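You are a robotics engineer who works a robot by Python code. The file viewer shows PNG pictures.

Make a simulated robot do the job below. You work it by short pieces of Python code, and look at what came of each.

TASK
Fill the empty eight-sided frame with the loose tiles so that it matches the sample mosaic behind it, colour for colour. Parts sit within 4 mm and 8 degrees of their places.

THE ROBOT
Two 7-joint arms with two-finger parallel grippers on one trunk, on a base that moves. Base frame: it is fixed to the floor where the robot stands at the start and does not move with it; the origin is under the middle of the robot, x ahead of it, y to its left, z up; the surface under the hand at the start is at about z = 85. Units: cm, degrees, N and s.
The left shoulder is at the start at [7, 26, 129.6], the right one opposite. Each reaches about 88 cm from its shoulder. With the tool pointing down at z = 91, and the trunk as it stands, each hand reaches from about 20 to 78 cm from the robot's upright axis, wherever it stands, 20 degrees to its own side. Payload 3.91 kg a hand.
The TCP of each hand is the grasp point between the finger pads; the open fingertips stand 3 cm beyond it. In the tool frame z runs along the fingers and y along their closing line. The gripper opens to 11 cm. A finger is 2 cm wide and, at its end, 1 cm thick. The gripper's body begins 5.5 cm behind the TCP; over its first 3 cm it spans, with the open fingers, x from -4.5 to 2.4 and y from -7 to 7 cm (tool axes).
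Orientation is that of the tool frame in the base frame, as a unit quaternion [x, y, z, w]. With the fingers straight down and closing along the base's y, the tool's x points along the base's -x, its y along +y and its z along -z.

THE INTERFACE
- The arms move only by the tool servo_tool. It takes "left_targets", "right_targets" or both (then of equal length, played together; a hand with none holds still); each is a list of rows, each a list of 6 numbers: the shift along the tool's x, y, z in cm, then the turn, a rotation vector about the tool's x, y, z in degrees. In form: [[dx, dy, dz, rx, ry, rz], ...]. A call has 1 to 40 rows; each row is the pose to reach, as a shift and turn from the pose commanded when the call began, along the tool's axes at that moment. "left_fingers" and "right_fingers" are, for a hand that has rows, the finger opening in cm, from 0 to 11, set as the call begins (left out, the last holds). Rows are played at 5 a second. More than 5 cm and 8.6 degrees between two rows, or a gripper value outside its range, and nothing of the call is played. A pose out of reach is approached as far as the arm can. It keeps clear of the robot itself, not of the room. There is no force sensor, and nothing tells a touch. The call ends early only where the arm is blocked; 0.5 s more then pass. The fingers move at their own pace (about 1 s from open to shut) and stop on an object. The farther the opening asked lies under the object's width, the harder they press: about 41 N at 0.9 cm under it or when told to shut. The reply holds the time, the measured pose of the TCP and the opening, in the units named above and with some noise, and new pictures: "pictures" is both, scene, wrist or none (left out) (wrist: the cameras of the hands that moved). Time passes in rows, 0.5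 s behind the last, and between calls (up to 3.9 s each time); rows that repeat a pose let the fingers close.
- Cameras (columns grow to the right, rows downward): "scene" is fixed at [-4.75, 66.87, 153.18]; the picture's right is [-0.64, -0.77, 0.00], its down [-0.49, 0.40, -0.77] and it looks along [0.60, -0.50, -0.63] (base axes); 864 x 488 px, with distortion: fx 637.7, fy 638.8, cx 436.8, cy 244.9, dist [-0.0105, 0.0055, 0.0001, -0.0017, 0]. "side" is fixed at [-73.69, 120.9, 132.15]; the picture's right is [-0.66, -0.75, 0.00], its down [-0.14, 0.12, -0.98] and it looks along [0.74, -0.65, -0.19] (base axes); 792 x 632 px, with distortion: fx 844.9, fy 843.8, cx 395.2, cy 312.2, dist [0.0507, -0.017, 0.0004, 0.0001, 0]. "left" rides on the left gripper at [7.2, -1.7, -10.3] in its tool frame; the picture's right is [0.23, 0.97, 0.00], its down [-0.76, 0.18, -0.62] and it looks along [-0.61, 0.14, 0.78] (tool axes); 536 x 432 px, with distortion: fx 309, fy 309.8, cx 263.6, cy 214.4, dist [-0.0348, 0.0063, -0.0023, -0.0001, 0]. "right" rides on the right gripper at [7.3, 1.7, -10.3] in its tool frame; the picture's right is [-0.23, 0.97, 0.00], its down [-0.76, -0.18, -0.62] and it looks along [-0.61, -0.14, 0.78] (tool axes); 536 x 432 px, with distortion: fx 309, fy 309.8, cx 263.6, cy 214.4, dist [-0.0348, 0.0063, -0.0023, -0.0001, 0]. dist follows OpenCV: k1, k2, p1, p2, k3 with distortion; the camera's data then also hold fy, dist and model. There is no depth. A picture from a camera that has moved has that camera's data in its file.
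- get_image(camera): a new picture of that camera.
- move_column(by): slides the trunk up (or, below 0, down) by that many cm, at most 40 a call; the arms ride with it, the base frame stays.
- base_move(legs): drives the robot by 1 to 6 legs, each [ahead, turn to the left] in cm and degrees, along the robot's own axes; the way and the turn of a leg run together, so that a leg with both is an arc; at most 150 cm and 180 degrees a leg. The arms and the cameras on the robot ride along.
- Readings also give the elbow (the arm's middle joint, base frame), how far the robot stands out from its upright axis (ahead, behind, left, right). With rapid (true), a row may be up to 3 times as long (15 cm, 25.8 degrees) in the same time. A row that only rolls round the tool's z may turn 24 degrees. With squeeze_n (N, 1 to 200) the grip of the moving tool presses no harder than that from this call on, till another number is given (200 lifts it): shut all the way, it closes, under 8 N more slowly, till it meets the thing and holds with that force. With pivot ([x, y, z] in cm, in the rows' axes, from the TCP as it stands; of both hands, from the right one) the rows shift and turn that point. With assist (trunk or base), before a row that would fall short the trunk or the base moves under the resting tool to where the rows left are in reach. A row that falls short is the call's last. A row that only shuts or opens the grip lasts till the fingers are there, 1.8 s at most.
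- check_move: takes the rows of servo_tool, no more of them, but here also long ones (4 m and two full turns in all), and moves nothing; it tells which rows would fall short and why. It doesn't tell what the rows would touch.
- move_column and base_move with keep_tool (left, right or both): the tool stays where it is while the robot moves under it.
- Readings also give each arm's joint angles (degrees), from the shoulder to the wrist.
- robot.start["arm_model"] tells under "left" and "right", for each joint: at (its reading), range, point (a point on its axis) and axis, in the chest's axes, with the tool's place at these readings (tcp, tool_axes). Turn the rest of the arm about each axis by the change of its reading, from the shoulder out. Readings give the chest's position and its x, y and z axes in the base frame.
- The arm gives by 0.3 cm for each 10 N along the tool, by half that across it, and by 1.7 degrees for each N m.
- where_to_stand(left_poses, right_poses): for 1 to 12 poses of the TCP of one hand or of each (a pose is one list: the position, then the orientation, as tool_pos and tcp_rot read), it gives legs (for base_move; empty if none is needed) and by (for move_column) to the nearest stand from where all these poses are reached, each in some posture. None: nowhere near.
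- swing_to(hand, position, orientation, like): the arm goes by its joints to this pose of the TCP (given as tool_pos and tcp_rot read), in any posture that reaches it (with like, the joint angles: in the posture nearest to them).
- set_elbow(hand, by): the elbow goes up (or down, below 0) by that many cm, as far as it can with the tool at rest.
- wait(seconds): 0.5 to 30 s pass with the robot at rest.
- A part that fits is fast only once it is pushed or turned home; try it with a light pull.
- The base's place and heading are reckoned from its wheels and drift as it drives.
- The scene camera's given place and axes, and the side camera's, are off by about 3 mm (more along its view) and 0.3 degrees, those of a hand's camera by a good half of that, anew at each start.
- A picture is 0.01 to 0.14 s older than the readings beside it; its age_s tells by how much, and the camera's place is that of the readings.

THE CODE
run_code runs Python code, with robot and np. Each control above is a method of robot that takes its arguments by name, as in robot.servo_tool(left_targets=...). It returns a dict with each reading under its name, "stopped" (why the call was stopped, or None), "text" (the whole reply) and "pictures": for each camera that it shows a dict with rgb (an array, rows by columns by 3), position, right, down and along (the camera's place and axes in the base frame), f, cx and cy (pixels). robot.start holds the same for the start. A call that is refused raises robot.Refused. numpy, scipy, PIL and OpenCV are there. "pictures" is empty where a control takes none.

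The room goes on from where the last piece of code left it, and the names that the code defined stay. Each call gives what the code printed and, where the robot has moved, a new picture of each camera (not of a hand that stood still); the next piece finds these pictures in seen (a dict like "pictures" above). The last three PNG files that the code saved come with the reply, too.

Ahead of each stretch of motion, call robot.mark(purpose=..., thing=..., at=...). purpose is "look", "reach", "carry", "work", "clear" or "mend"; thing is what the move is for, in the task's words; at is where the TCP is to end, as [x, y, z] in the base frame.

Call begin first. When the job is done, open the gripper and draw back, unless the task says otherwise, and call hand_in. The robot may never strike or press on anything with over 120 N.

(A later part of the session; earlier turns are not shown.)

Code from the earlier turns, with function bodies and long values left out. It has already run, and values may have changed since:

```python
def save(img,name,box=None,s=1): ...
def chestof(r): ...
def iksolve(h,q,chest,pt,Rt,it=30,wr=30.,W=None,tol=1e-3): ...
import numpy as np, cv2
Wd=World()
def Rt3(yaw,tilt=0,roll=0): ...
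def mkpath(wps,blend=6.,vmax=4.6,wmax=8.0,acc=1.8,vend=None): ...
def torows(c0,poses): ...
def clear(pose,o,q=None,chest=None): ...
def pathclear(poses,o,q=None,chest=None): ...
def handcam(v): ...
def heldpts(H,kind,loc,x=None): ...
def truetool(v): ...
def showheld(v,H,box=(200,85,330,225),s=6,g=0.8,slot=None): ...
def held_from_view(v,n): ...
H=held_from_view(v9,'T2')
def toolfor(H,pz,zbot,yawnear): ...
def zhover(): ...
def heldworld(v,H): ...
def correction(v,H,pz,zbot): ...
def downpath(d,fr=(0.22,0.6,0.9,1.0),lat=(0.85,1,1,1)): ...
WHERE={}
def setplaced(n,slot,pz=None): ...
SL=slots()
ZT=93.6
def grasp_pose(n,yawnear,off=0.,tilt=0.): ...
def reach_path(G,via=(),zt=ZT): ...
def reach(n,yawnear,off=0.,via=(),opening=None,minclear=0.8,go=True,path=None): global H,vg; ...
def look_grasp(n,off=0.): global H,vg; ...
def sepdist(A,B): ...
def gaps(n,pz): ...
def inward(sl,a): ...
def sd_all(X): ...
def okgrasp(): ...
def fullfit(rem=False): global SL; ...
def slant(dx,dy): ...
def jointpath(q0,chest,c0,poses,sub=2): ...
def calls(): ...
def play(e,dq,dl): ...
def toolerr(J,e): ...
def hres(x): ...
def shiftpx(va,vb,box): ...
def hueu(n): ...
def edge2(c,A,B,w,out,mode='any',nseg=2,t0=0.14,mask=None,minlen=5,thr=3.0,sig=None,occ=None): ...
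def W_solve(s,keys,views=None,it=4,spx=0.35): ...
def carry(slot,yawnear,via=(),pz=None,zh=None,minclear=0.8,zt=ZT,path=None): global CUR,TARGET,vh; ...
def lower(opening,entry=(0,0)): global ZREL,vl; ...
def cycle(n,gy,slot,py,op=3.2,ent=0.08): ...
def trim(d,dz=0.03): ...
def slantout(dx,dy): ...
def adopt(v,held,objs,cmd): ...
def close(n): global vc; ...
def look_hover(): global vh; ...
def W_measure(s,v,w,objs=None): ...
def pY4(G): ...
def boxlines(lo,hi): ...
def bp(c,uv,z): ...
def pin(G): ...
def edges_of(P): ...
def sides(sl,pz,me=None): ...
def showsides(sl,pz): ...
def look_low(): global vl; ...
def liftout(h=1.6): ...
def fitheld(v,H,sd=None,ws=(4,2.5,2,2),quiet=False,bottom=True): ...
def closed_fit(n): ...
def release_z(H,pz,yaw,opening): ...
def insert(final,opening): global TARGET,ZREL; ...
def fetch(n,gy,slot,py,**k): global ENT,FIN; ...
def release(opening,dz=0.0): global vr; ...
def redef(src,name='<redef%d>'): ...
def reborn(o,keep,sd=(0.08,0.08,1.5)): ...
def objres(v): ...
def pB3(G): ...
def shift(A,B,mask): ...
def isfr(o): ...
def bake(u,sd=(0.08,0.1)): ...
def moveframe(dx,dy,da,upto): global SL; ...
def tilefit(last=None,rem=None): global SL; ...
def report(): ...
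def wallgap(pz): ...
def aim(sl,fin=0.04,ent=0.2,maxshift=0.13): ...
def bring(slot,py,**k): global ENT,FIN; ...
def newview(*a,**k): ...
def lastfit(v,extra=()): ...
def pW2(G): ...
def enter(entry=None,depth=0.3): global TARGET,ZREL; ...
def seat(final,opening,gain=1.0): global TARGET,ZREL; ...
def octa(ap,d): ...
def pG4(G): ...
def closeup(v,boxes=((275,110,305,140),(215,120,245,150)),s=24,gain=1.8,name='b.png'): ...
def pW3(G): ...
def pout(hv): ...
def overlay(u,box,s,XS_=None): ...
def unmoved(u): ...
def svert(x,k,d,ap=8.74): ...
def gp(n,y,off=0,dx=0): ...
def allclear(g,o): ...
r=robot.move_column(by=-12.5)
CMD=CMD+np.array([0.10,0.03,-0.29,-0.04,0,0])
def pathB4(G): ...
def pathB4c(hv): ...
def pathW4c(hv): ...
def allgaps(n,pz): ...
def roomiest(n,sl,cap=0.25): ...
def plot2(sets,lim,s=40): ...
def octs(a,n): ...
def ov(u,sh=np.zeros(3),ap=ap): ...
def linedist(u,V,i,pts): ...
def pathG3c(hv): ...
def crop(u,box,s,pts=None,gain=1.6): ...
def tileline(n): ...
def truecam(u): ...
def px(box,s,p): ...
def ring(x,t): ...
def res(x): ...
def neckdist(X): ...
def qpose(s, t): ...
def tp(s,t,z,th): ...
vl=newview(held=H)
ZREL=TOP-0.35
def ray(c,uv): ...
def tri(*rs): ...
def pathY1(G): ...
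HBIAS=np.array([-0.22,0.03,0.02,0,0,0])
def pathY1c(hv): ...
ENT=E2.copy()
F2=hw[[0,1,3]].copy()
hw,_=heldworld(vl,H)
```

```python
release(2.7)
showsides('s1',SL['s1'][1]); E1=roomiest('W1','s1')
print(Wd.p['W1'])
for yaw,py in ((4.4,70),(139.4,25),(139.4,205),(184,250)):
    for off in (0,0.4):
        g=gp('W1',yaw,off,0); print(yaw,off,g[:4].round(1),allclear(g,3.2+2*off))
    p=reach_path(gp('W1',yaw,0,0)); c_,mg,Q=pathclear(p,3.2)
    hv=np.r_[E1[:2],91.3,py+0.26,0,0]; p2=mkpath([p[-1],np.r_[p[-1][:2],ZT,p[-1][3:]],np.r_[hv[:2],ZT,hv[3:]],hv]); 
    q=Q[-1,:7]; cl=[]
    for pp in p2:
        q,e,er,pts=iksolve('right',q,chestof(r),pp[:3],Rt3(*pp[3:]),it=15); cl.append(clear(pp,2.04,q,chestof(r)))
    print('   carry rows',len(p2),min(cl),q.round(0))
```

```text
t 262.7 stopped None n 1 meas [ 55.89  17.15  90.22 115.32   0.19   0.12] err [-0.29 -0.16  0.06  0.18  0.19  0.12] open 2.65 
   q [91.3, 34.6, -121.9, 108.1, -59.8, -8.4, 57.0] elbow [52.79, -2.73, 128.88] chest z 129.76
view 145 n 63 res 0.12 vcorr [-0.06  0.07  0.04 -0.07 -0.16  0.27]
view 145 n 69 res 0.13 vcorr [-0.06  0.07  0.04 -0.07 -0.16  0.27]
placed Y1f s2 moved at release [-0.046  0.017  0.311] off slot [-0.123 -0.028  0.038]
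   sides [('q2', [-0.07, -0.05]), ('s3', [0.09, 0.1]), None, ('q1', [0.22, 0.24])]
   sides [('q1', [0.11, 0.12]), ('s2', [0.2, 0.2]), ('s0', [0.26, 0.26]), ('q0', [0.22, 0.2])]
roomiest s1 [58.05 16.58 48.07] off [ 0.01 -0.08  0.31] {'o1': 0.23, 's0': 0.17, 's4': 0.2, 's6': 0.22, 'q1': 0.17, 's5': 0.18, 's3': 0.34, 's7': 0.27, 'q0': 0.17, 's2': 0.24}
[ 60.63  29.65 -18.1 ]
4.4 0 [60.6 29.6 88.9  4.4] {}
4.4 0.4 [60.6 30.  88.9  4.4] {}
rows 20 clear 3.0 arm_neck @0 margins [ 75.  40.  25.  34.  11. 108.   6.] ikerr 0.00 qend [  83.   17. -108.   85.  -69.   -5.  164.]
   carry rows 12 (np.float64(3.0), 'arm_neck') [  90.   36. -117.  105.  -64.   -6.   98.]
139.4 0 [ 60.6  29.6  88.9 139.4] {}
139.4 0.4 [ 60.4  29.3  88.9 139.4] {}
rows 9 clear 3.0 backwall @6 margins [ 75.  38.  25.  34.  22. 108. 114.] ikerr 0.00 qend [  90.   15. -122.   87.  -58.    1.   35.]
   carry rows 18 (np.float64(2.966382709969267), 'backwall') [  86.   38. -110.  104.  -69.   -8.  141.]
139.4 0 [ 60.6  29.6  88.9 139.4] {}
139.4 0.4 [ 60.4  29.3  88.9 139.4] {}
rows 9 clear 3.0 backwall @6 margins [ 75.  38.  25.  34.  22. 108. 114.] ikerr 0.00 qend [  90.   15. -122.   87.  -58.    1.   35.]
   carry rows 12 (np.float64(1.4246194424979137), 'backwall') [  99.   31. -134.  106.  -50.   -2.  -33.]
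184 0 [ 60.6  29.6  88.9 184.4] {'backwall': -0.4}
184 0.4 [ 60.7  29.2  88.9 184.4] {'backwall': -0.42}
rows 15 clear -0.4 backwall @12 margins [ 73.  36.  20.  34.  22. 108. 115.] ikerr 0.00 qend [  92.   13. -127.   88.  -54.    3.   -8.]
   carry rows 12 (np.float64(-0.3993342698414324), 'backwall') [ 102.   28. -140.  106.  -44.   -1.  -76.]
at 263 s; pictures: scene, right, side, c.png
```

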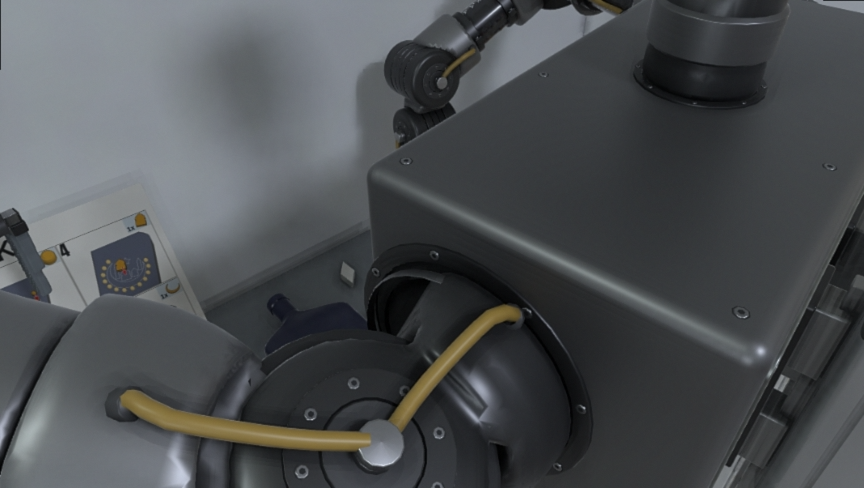

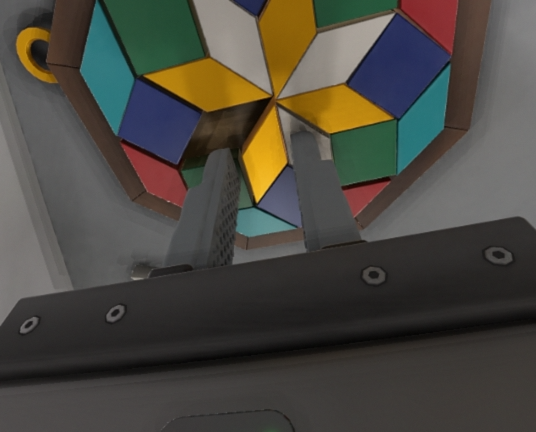

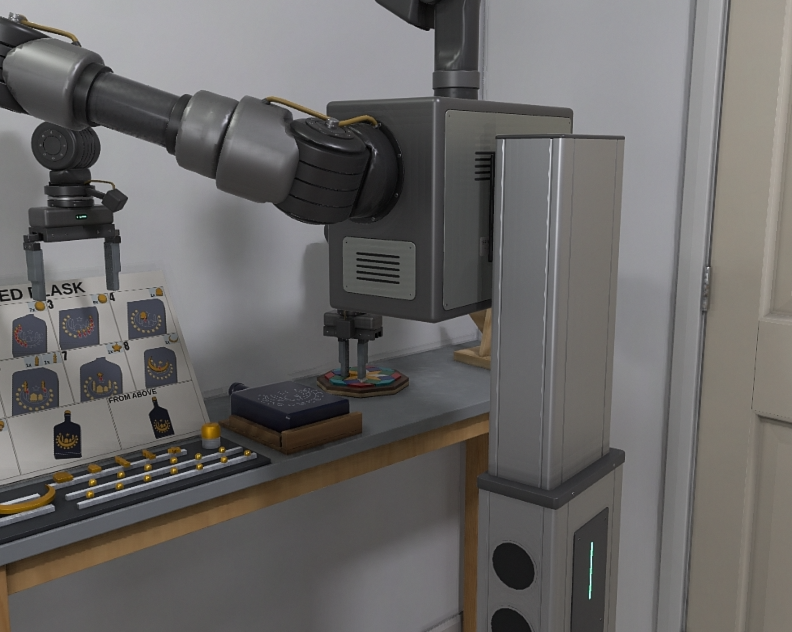

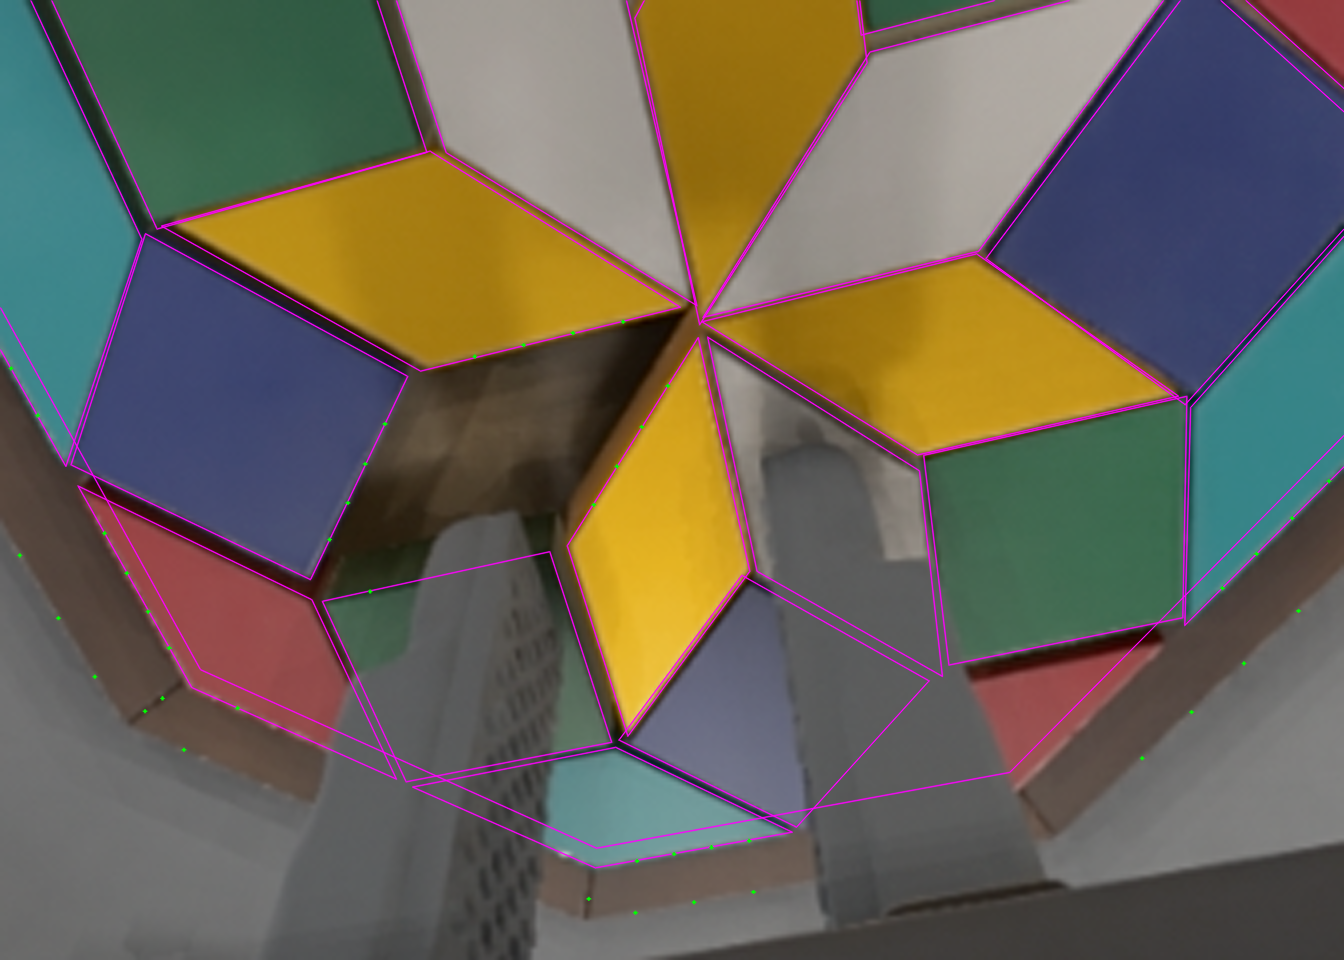

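```python
BIAS=np.array([-0.16,0.03,0.03,0.0,0,0])
ok=reach('W1',139,opening=3.3,minclear=1.5)
Wd.show(vg,'a.png',(0,0,536,290),3); print(Wd.p['W1'])
```

```text
rows 9 clear 2.8 backwall @6 margins [ 75.  38.  25.  34.  22. 108. 114.] ikerr 0.00 qend [  90.   15. -122.   87.  -58.    1.   34.]
t 264.9 stopped None n 9 meas [ 60.62  29.68  88.88 139.14   0.04  -0.11] err [-0.17  0.06 -0.02 -0.26  0.04 -0.11] open 3.26 
   q [89.5, 14.6, -121.3, 86.7, -58.7, 1.3, 34.6] elbow [54.87, 10.3, 127.87] chest z 129.62
view 146 n 20 res 0.17 vcorr [-0.01 -0.01  0.03 -0.01 -0.03 -0.02]
true-cmd [-0.16  0.08 -0.04]
tile in hand before closing [-0.096  0.09  -2.593] angle 22.86 tilt [-0.14 -0.02]
depth 0.41 OK
[ 60.63  29.56 -17.97]
at 265 s; pictures: scene, right, side, a.png
```

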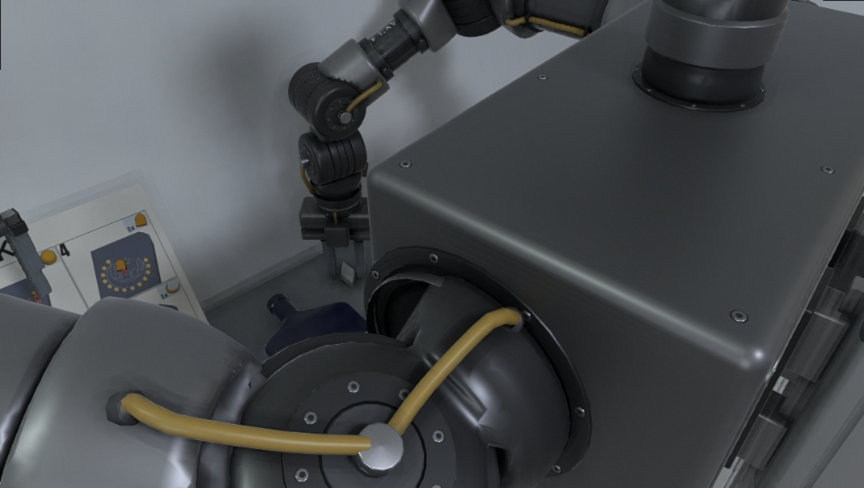

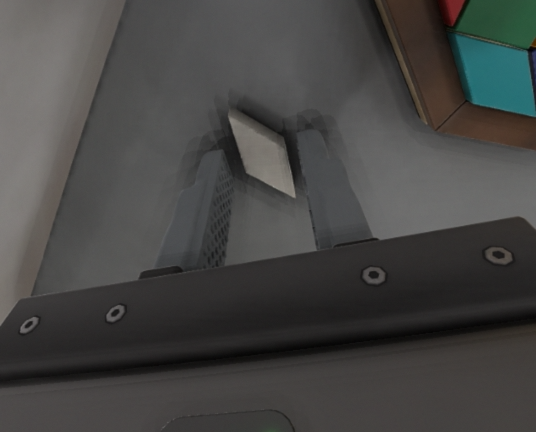

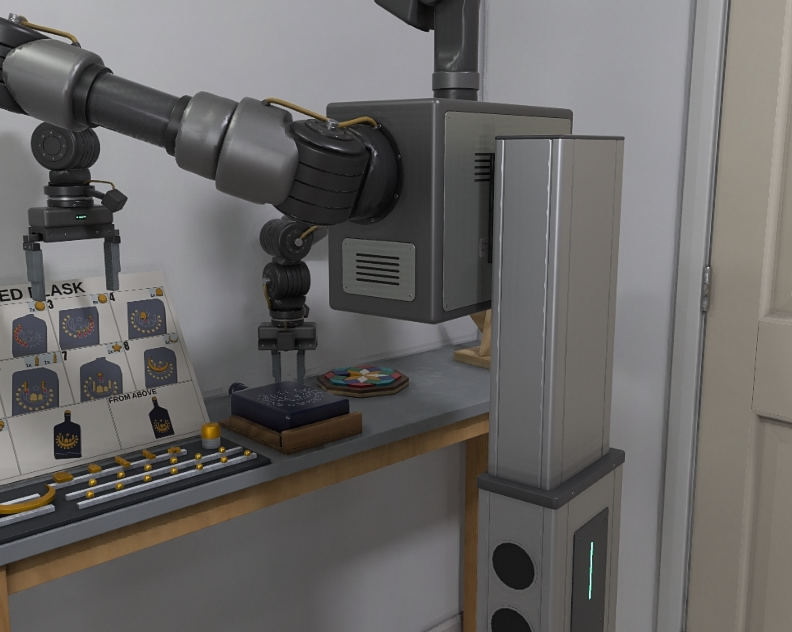

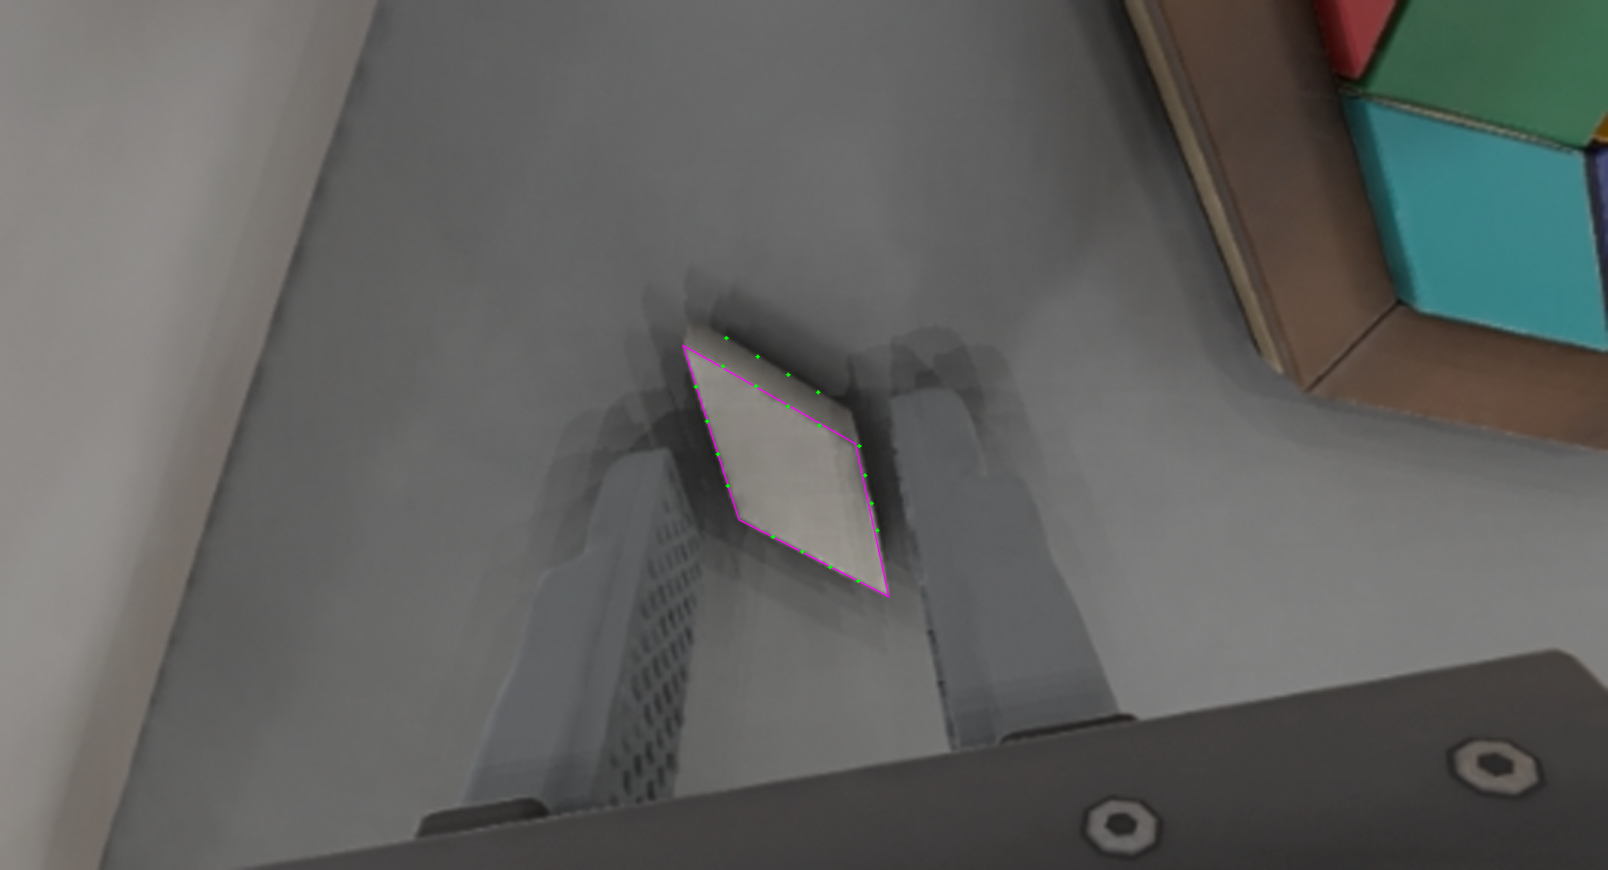

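```python
close('W1')
H['mu'][2]=0.5*(H['mu'][2]-2.595); H['x']=H['mu'].copy(); H['sz']=0.015; fitheld(vc,H); H['x0']=H['x'].copy()
hv=toolfor(H,E1,zhover(),205)-HBIAS; print(hv)
def pathW1c(hv): return mkpath([CMD,np.r_[CMD[:2],ZT,CMD[3:]],[58.4,22,ZT+0.2,172,0,0],np.r_[hv[:2],ZT+0.3,hv[3:]],hv],blend=[2.4,4,1.5],acc=1.7,vend=0.4)
p=pathW1c(hv); c_,mg,Q=pathclear(p,2.04)
for pp,qq in zip(p,Q): 
    c=clear(pp,2.04,qq[:7],chestof(r)); print(pp[:4].round(1),round(c[0],1),c[1],qq[:7].round(0))
print(robot.check_move(right_targets=torows(CMD,p))['text'])
save(showheld(vc,H,s=5),'b.png')
```

```text
t 265.4 stopped None n 1 meas [ 60.53  29.61  88.93 139.61  -0.04   0.11] err [-0.26 -0.01  0.03  0.21 -0.04  0.11] open 1.98 
   q [89.5, 14.9, -121.3, 87.2, -58.4, 0.9, 34.4] elbow [55.42, 10.2, 127.67] chest z 129.62
settle while closing [0. 0. 0.] n 0 [] read dz 0.05
size says 0.05
mu [-0.096  0.012 -2.597 22.5    0.    -0.015]
held [-0.117  0.012 -2.599 22.463  0.008 -0.007] n 20 rms 0.49
held [-0.119  0.012 -2.597 22.471  0.008 -0.006] n 20 rms 0.49
[ 58.15  16.51  91.18 205.6    0.     0.  ]
rows 17 clear 2.2 backwall @7 margins [ 68.  38.  14.  36.  23. 112. 136.] ikerr 0.00 qend [  99.   32. -133.  106.  -51.   -2.  -34.]
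[ 60.8  29.6  89.8 139.4] 2.8 backwall [  90.   15. -121.   87.  -59.    2.   35.]
[ 60.8  29.6  92.2 139.7] 2.8 backwall [  93.   16. -120.   90.  -61.    3.   36.]
[ 60.3  28.1  93.6 146. ] 2.5 backwall [  95.   18. -121.   94.  -61.    3.   31.]
[ 59.7  26.3  93.7 153.7] 2.3 backwall [  96.   21. -122.   97.  -60.    2.   23.]
[ 59.2  24.5  93.7 161.5] 2.2 backwall [  97.   23. -124.  100.  -58.    1.   16.]
[ 58.7  22.7  93.8 169. ] 2.3 backwall [  98.   25. -125.  103.  -57.    1.    8.]
[ 58.4  21.4  93.8 175.9] 2.3 backwall [  99.   27. -127.  105.  -57.    0.    1.]
[ 58.3  20.3  93.8 182.1] 2.2 backwall [ 100.   28. -128.  106.  -56.   -0.   -6.]
[ 58.3  19.4  93.8 187.7] 2.2 backwall [ 100.   29. -129.  106.  -55.   -0.  -13.]
[ 58.2  18.6  93.9 192.6] 2.3 backwall [ 101.   30. -130.  107.  -54.   -0.  -18.]
[ 58.2  17.9  93.9 196.9] 2.4 backwall [ 101.   31. -131.  107.  -54.   -0.  -23.]
[ 58.2  17.3  93.9 200.6] 2.4 backwall [ 102.   31. -131.  108.  -54.   -0.  -27.]
[ 58.2  16.8  93.9 203.6] 2.4 backwall [ 102.   32. -132.  108.  -53.   -0.  -31.]
[ 58.2  16.5  93.  205.5] 2.5 backwall [ 101.   32. -133.  107.  -52.   -1.  -33.]
[ 58.2  16.5  92.  205.6] 2.5 backwall [ 100.   32. -133.  106.  -52.   -2.  -34.]
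[ 58.2  16.5  91.4 205.6] 2.5 backwall [  99.   32. -133.  106.  -51.   -2.  -34.]
[ 58.2  16.5  91.2 205.6] 2.5 backwall [  99.   32. -133.  106.  -51.   -2.  -34.]
every row is in reach
at 265 s; pictures: scene, right, side, b.png
```

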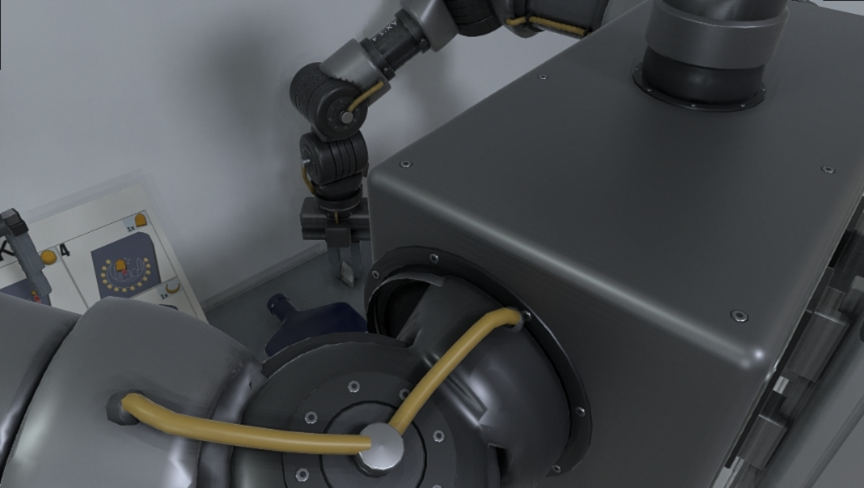

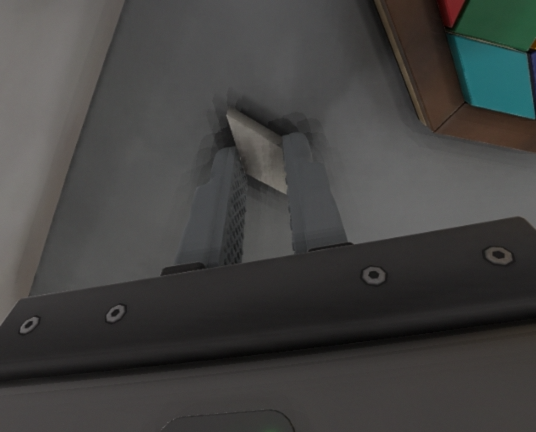

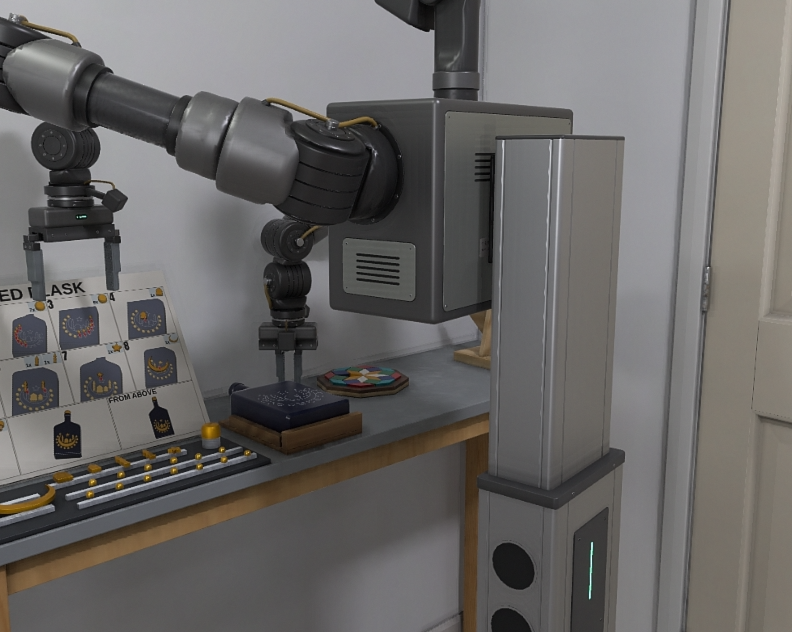

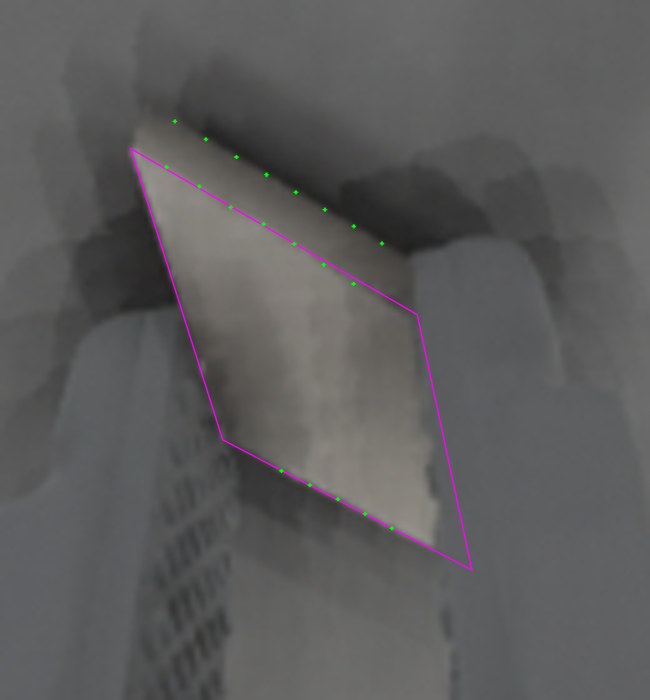

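```python
ENT=E1.copy(); carry('s1',205,pz=ENT,path=pathW1c,minclear=1.5)
hw,_=heldworld(vh,H); print({k:round(float(g),2) for k,g in allgaps('W1',hw[[0,1,3]]).items() if g<0.35}); E1=roomiest('W1','s1')
```

```text
rows 17 clear 2.2 backwall @7 margins [ 68.  38.  14.  36.  23. 112. 136.] ikerr 0.00 qend [  99.   32. -133.  106.  -51.   -2.  -34.]
t 269.2 stopped None n 17 meas [ 57.9   16.62  91.12 205.65   0.11  -0.03] err [-0.25  0.11 -0.06  0.06  0.11 -0.03] open 1.97 
   q [93.4, 34.6, -123.7, 104.8, -58.5, -5.1, -36.4] elbow [52.87, -2.72, 130.5] chest z 129.95
view 148 n 77 res 0.26 vcorr [ 0.13 -0.04 -0.03 -0.11 -0.24  0.24]
held [-0.102  0.012 -2.596 22.563  0.04   0.034] n 19 rms 0.62
in-hand change [ 0.017 -0.     0.001  0.092]
true-cmd [-0.21  0.04 -0.05]
tile [  58.049   16.585   87.41  -132.2  ] tilt [-0.    0.02] -> d [-0.003 -0.004 -1.407  0.267]
{'o1': 0.23, 's0': 0.19, 's4': 0.19, 's6': 0.22, 'q1': 0.18, 's5': 0.17, 's3': 0.33, 's7': 0.28, 'q0': 0.16, 's2': 0.24}
roomiest s1 [58.05 16.58 48.07] off [ 0.01 -0.08  0.31] {'o1': 0.23, 's0': 0.17, 's4': 0.2, 's6': 0.22, 'q1': 0.17, 's5': 0.18, 's3': 0.34, 's7': 0.27, 'q0': 0.17, 's2': 0.24}
at 269 s; pictures: scene, right, side, a.png, b.png
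```

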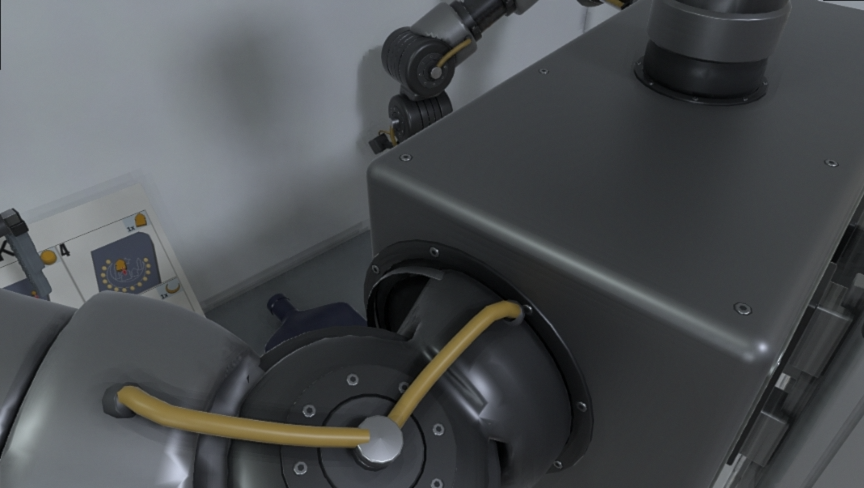

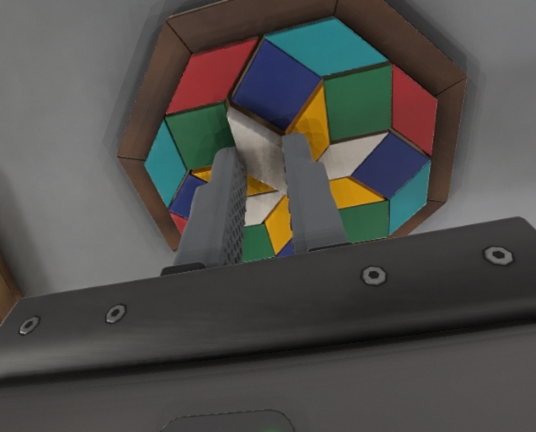

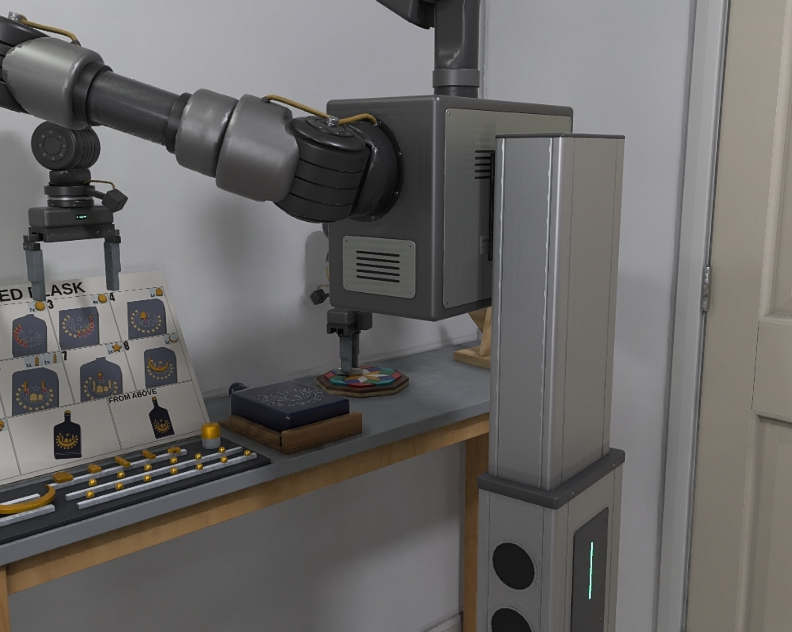

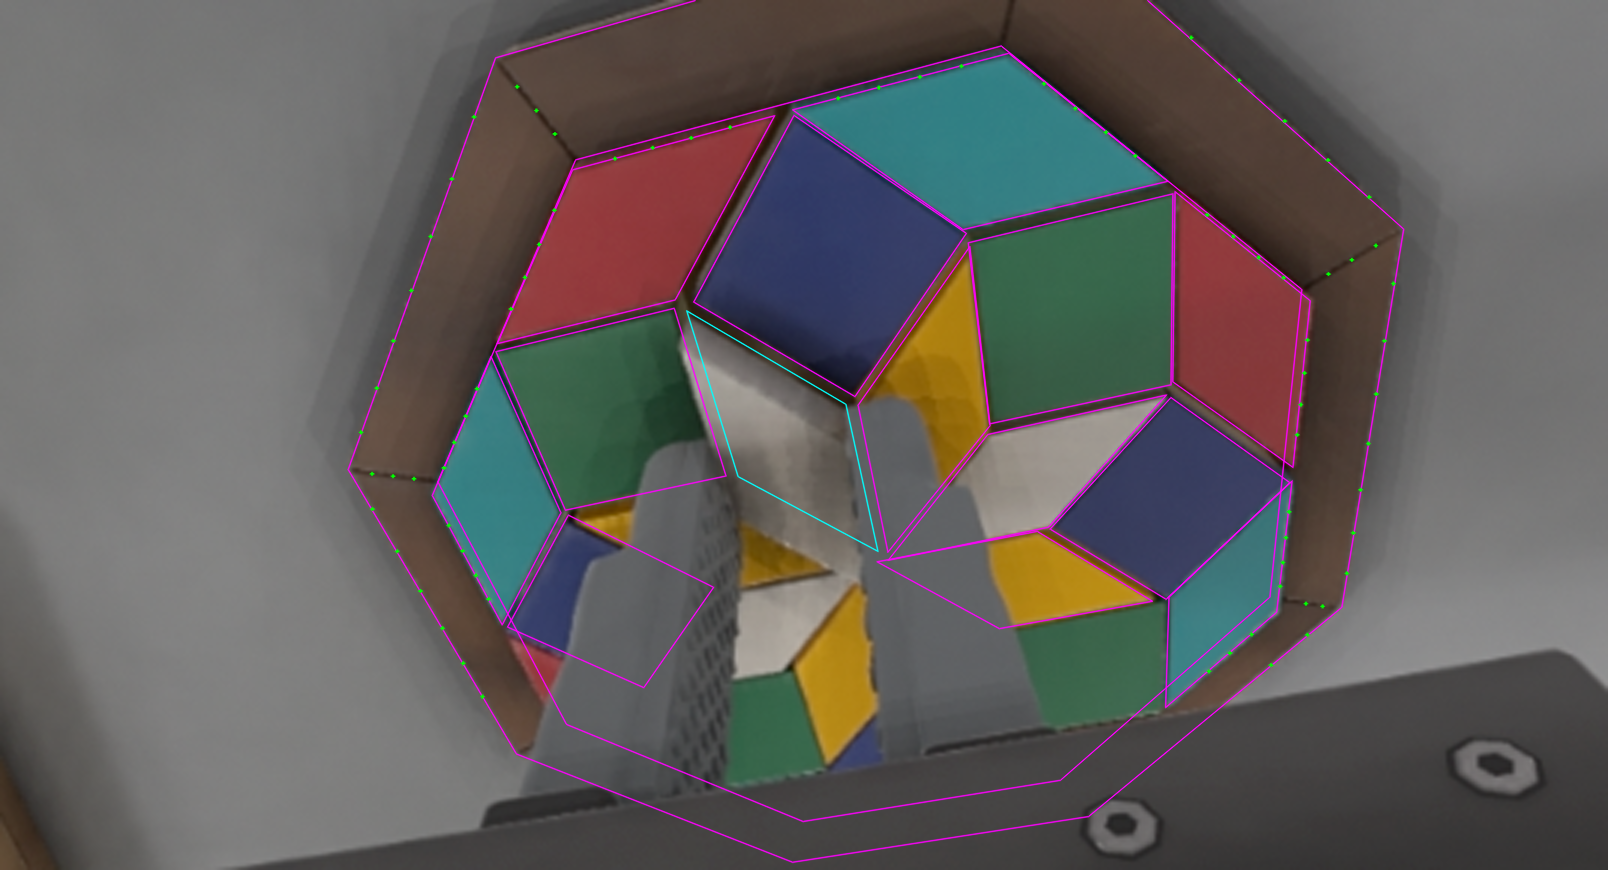

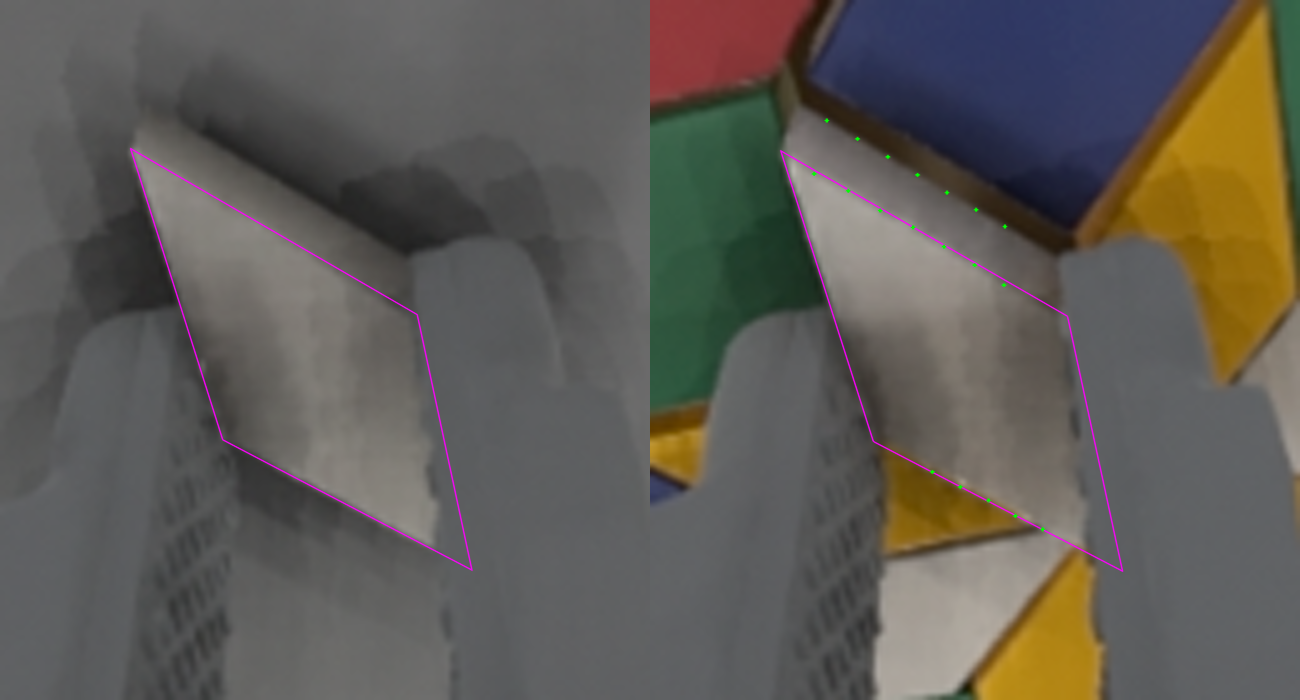

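```python
EB=np.array([-0.22,0.03,0.02])
d=enter(ENT)
hw,_=heldworld(vl,H); g=allgaps('W1',hw[[0,1,3]]); print({k:round(float(x),2) for k,x in g.items() if x<0.35})
free=abs(d[2])<0.13 and np.abs((H['x2']-H['x1'])[:3]).max()<0.06 and min(g.values())>0.03
print('free',free)
if free:
    F2=ENT.copy(); F2[:2]=0.6*ENT[:2]+0.4*SL['s1'][1][:2]
    d=seat(F2,2.7); print('drop',ZREL-Wd.p['fz'][1])
```

```text
tile [  58.049   16.585   87.41  -132.2  ] tilt [-0.    0.02] -> d [-0.003 -0.004 -0.28   0.267]
hover err [-0.21  0.04 -0.05 -0.31] pred [-0.21  0.04 -0.02 -0.25]
t 270.3 stopped None n 4 meas [ 57.92  16.55  90.62 206.13   0.09  -0.14] err [-0.24  0.04  0.05  0.33  0.09 -0.14] open 1.97 
   q [92.7, 34.5, -123.9, 104.3, -58.0, -5.5, -37.3] elbow [52.6, -2.44, 129.54] chest z 129.96
view 149 n 75 res 0.25 vcorr [ 0.14 -0.05  0.06 -0.14 -0.27  0.21]
true-cmd [-0.24 -0.04 -0.  ]
in-hand vs hover [-0.006  0.     0.001 -0.149 -0.015 -0.031]
tile [  58.021   16.502   86.841 -131.727] tilt [-0.01  0.05] -> d [ 0.026  0.079 -0.011 -0.206]
   sides [('s0', [0.1, 0.13]), ('q0', [0.18, 0.18]), ('q1', [0.22, 0.26]), ('s2', [0.24, 0.26])]
{'o1': 0.3, 's0': 0.1, 's4': 0.21, 's6': 0.17, 'q1': 0.22, 's5': 0.19, 's3': 0.35, 's7': 0.18, 'q0': 0.18, 's2': 0.24}
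free True
tile [  58.021   16.502   86.841 -131.727] tilt [-0.01  0.05] -> d [ 0.021  0.109 -0.305 -0.206]
t 271.0 stopped None n 3 meas [ 58.1   16.52  90.22 206.13   0.09  -0.14] err [-0.08 -0.1  -0.04  0.33  0.09 -0.14] open 1.97 
   q [92.4, 34.3, -123.9, 103.9, -57.9, -5.6, -37.3] elbow [53.07, -2.58, 129.77] chest z 129.96
view 150 n 73 res 0.24 vcorr [-0.05  0.13  0.   -0.17 -0.3   0.18]
true-cmd [-0.23 -0.02  0.06]
in-hand vs hover [-0.01   0.     0.001 -0.214 -0.002 -0.024]
tile [  58.047   16.64    86.596 -131.716] tilt [ 0.03 -0.01] -> d [-0.005 -0.029 -0.059 -0.216]
   sides [('s0', [0.22, 0.24]), ('q0', [0.2, 0.2]), ('q1', [0.11, 0.15]), ('s2', [0.22, 0.24])]
drop 0.5332447765468942
at 271 s; pictures: scene, right, side, a.png, b.png
```

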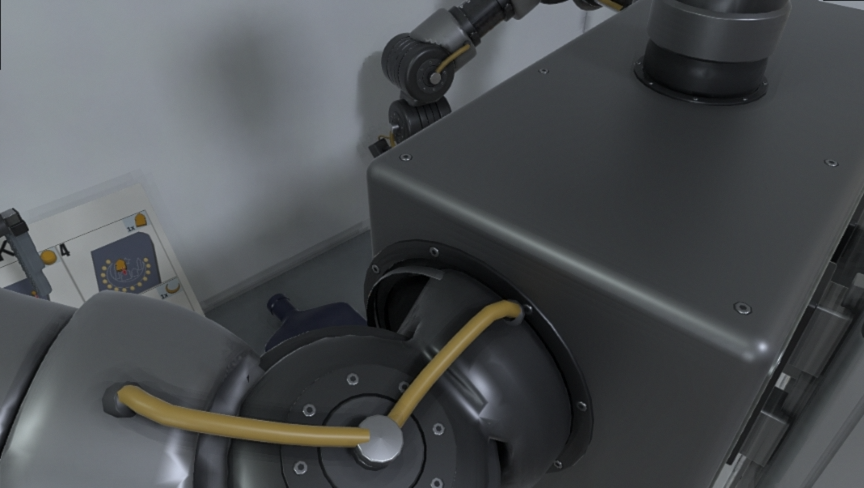

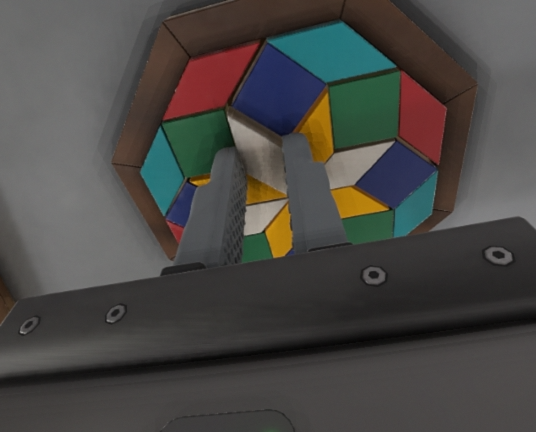

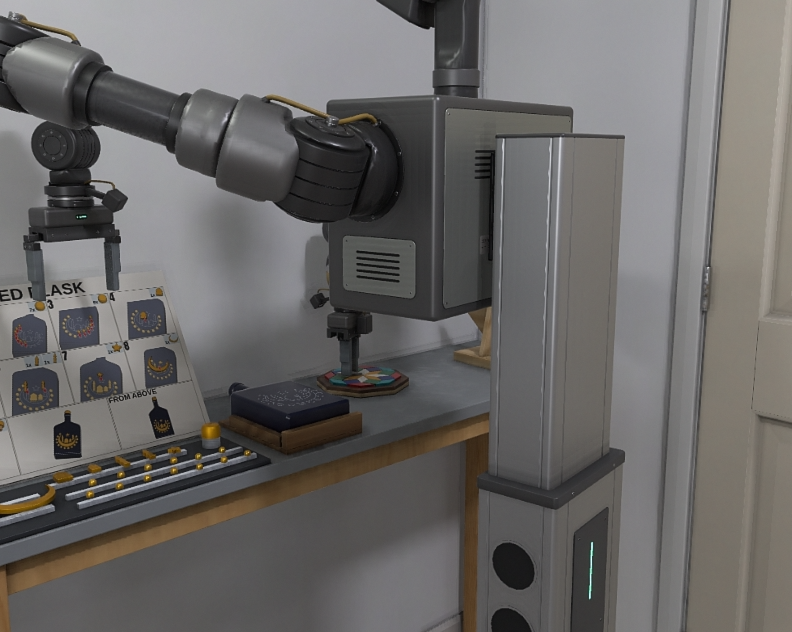

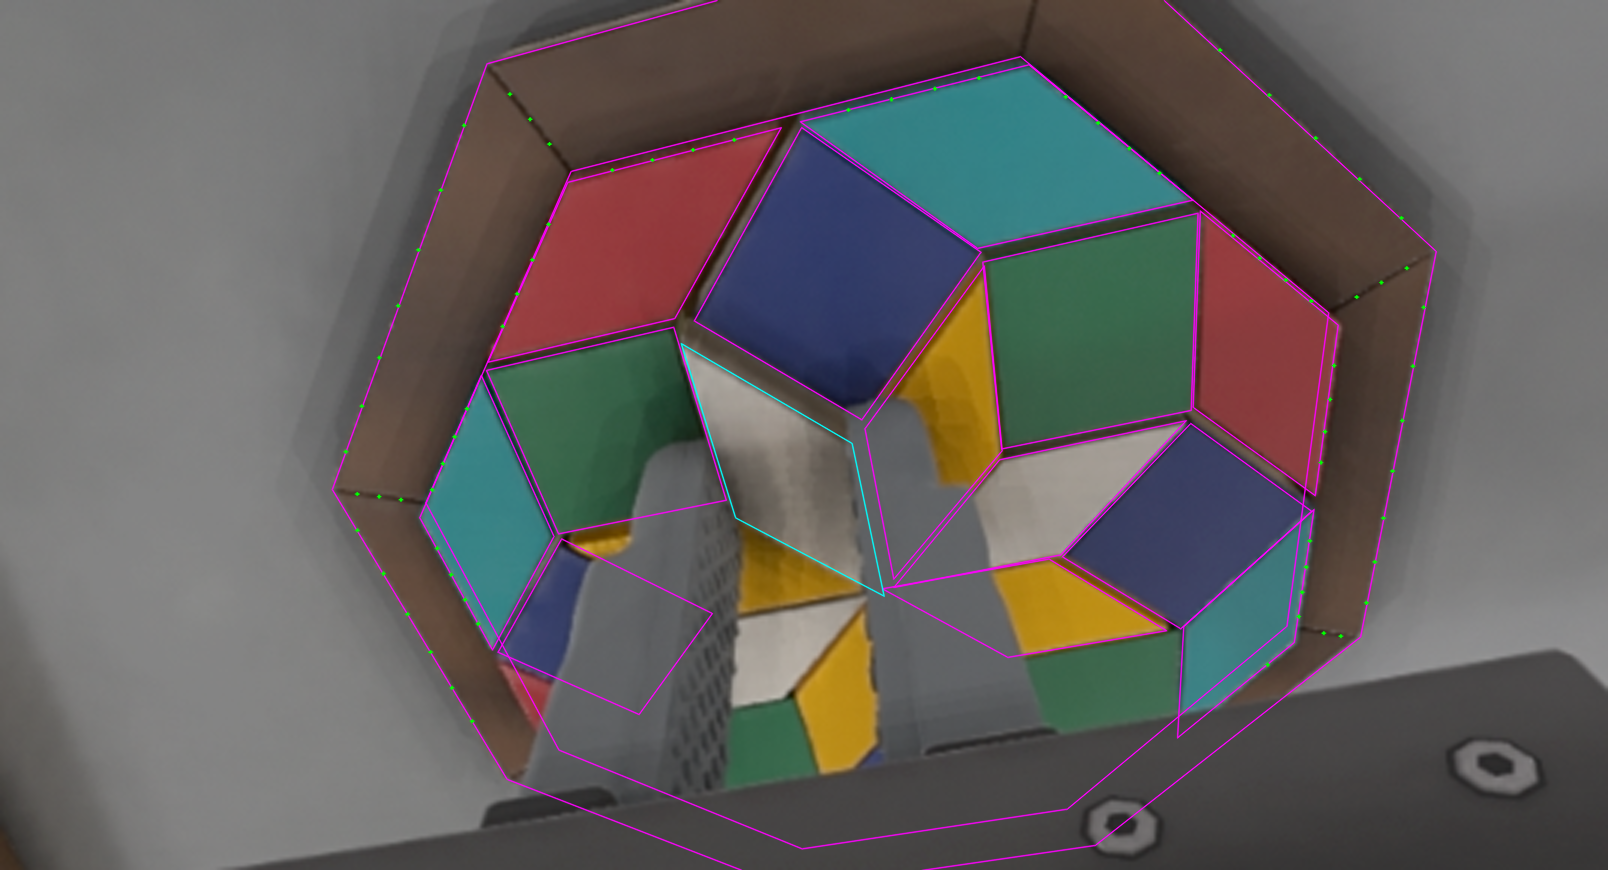

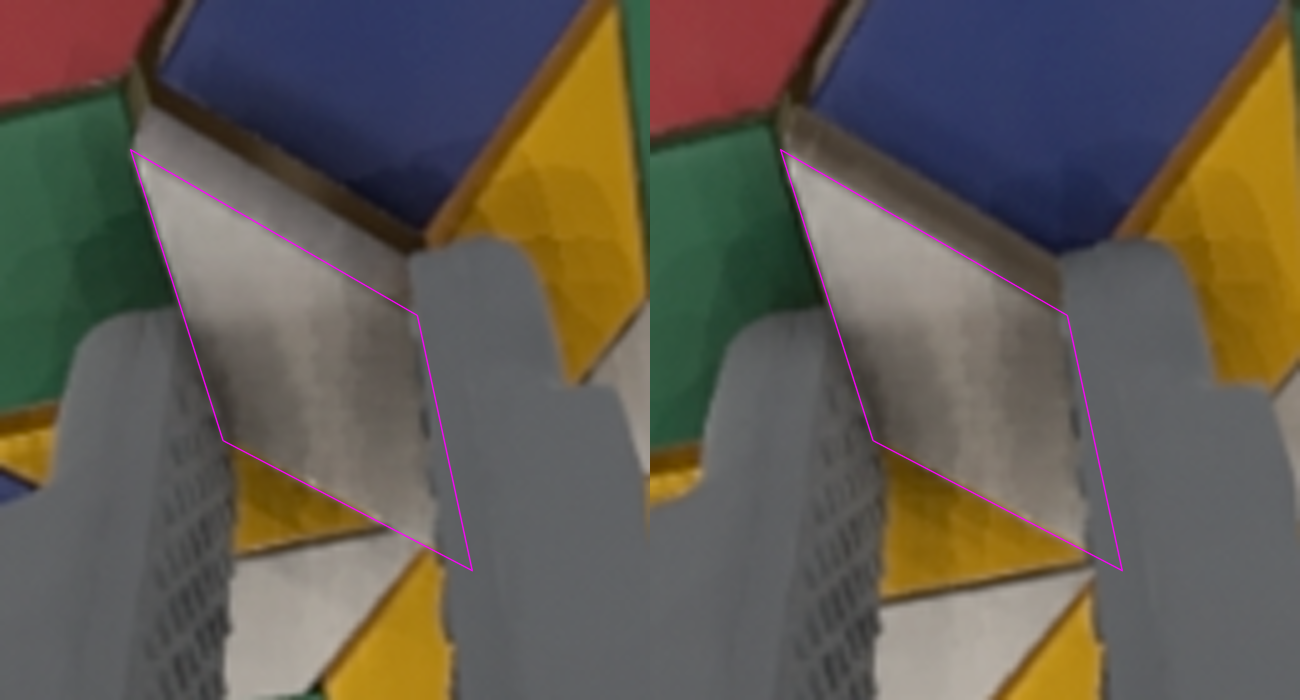

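```python
release(2.7)
up=np.r_[CMD[0]-0.6,CMD[1]-0.2,106.5,CMD[3:]]
p=mkpath([CMD,np.r_[CMD[:2],94,CMD[3:]],up],blend=[2.0],acc=1.7,vend=1.0); c_,mg,Q=pathclear(p,11.0)
for pp,qq in zip(p,Q): 
    c=clear(pp,11.0,qq[:7],chestof(r)); print(pp[:4].round(1),round(c[0],1),c[1],qq[:7].round(0))
print(robot.check_move(right_targets=torows(CMD,p))['text'])
```

```text
t 271.6 stopped None n 1 meas [ 57.93  16.52  90.34 206.13   0.09  -0.14] err [-0.25 -0.1   0.08  0.33  0.09 -0.14] open 2.66 
   q [92.4, 34.4, -123.9, 104.1, -57.9, -5.7, -37.4] elbow [53.09, -2.66, 129.73] chest z 129.96
view 151 n 72 res 0.26 vcorr [ 0.03 -0.03  0.04 -0.12 -0.28  0.19]
view 151 n 72 res 0.26 vcorr [ 0.03 -0.03  0.04 -0.12 -0.28  0.19]
placed W1f s1 moved at release [0. 0. 0.] off slot [ 0.012 -0.016  0.525]
   sides [('q1', [0.11, 0.15]), ('s2', [0.22, 0.24]), ('s0', [0.22, 0.24]), ('q0', [0.2, 0.2])]
rows 8 clear 2.4 backwall @0 margins [ 58.  58.  23.  28.  14. 105. 135.] ikerr 0.00 qend [ 112.   38. -118.  116.  -70.   10.  -30.]
[ 58.2  16.6  91.  205.8] 2.4 backwall [  93.   35. -124.  104.  -58.   -5.  -37.]
[ 58.2  16.6  93.  205.8] 2.5 backwall [  96.   35. -123.  106.  -60.   -4.  -36.]
[ 58.1  16.6  96.4 205.8] 2.6 backwall [ 100.   36. -122.  110.  -63.   -1.  -34.]
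[ 57.9  16.5 100.  205.8] 2.7 backwall [ 104.   37. -121.  112.  -66.    2.  -32.]
[ 57.8  16.5 102.8 205.8] 2.9 backwall [ 108.   38. -120.  114.  -68.    5.  -31.]
[ 57.7  16.4 104.9 205.8] 3.0 backwall [ 110.   38. -119.  115.  -69.    8.  -30.]
[ 57.6  16.4 106.1 205.8] 3.0 arm_neck [ 112.   38. -118.  115.  -70.    9.  -30.]
[ 57.6  16.4 106.5 205.8] 3.0 arm_neck [ 112.   38. -118.  116.  -70.   10.  -30.]
every row is in reach
at 272 s; pictures: scene, right, side, c.png
```

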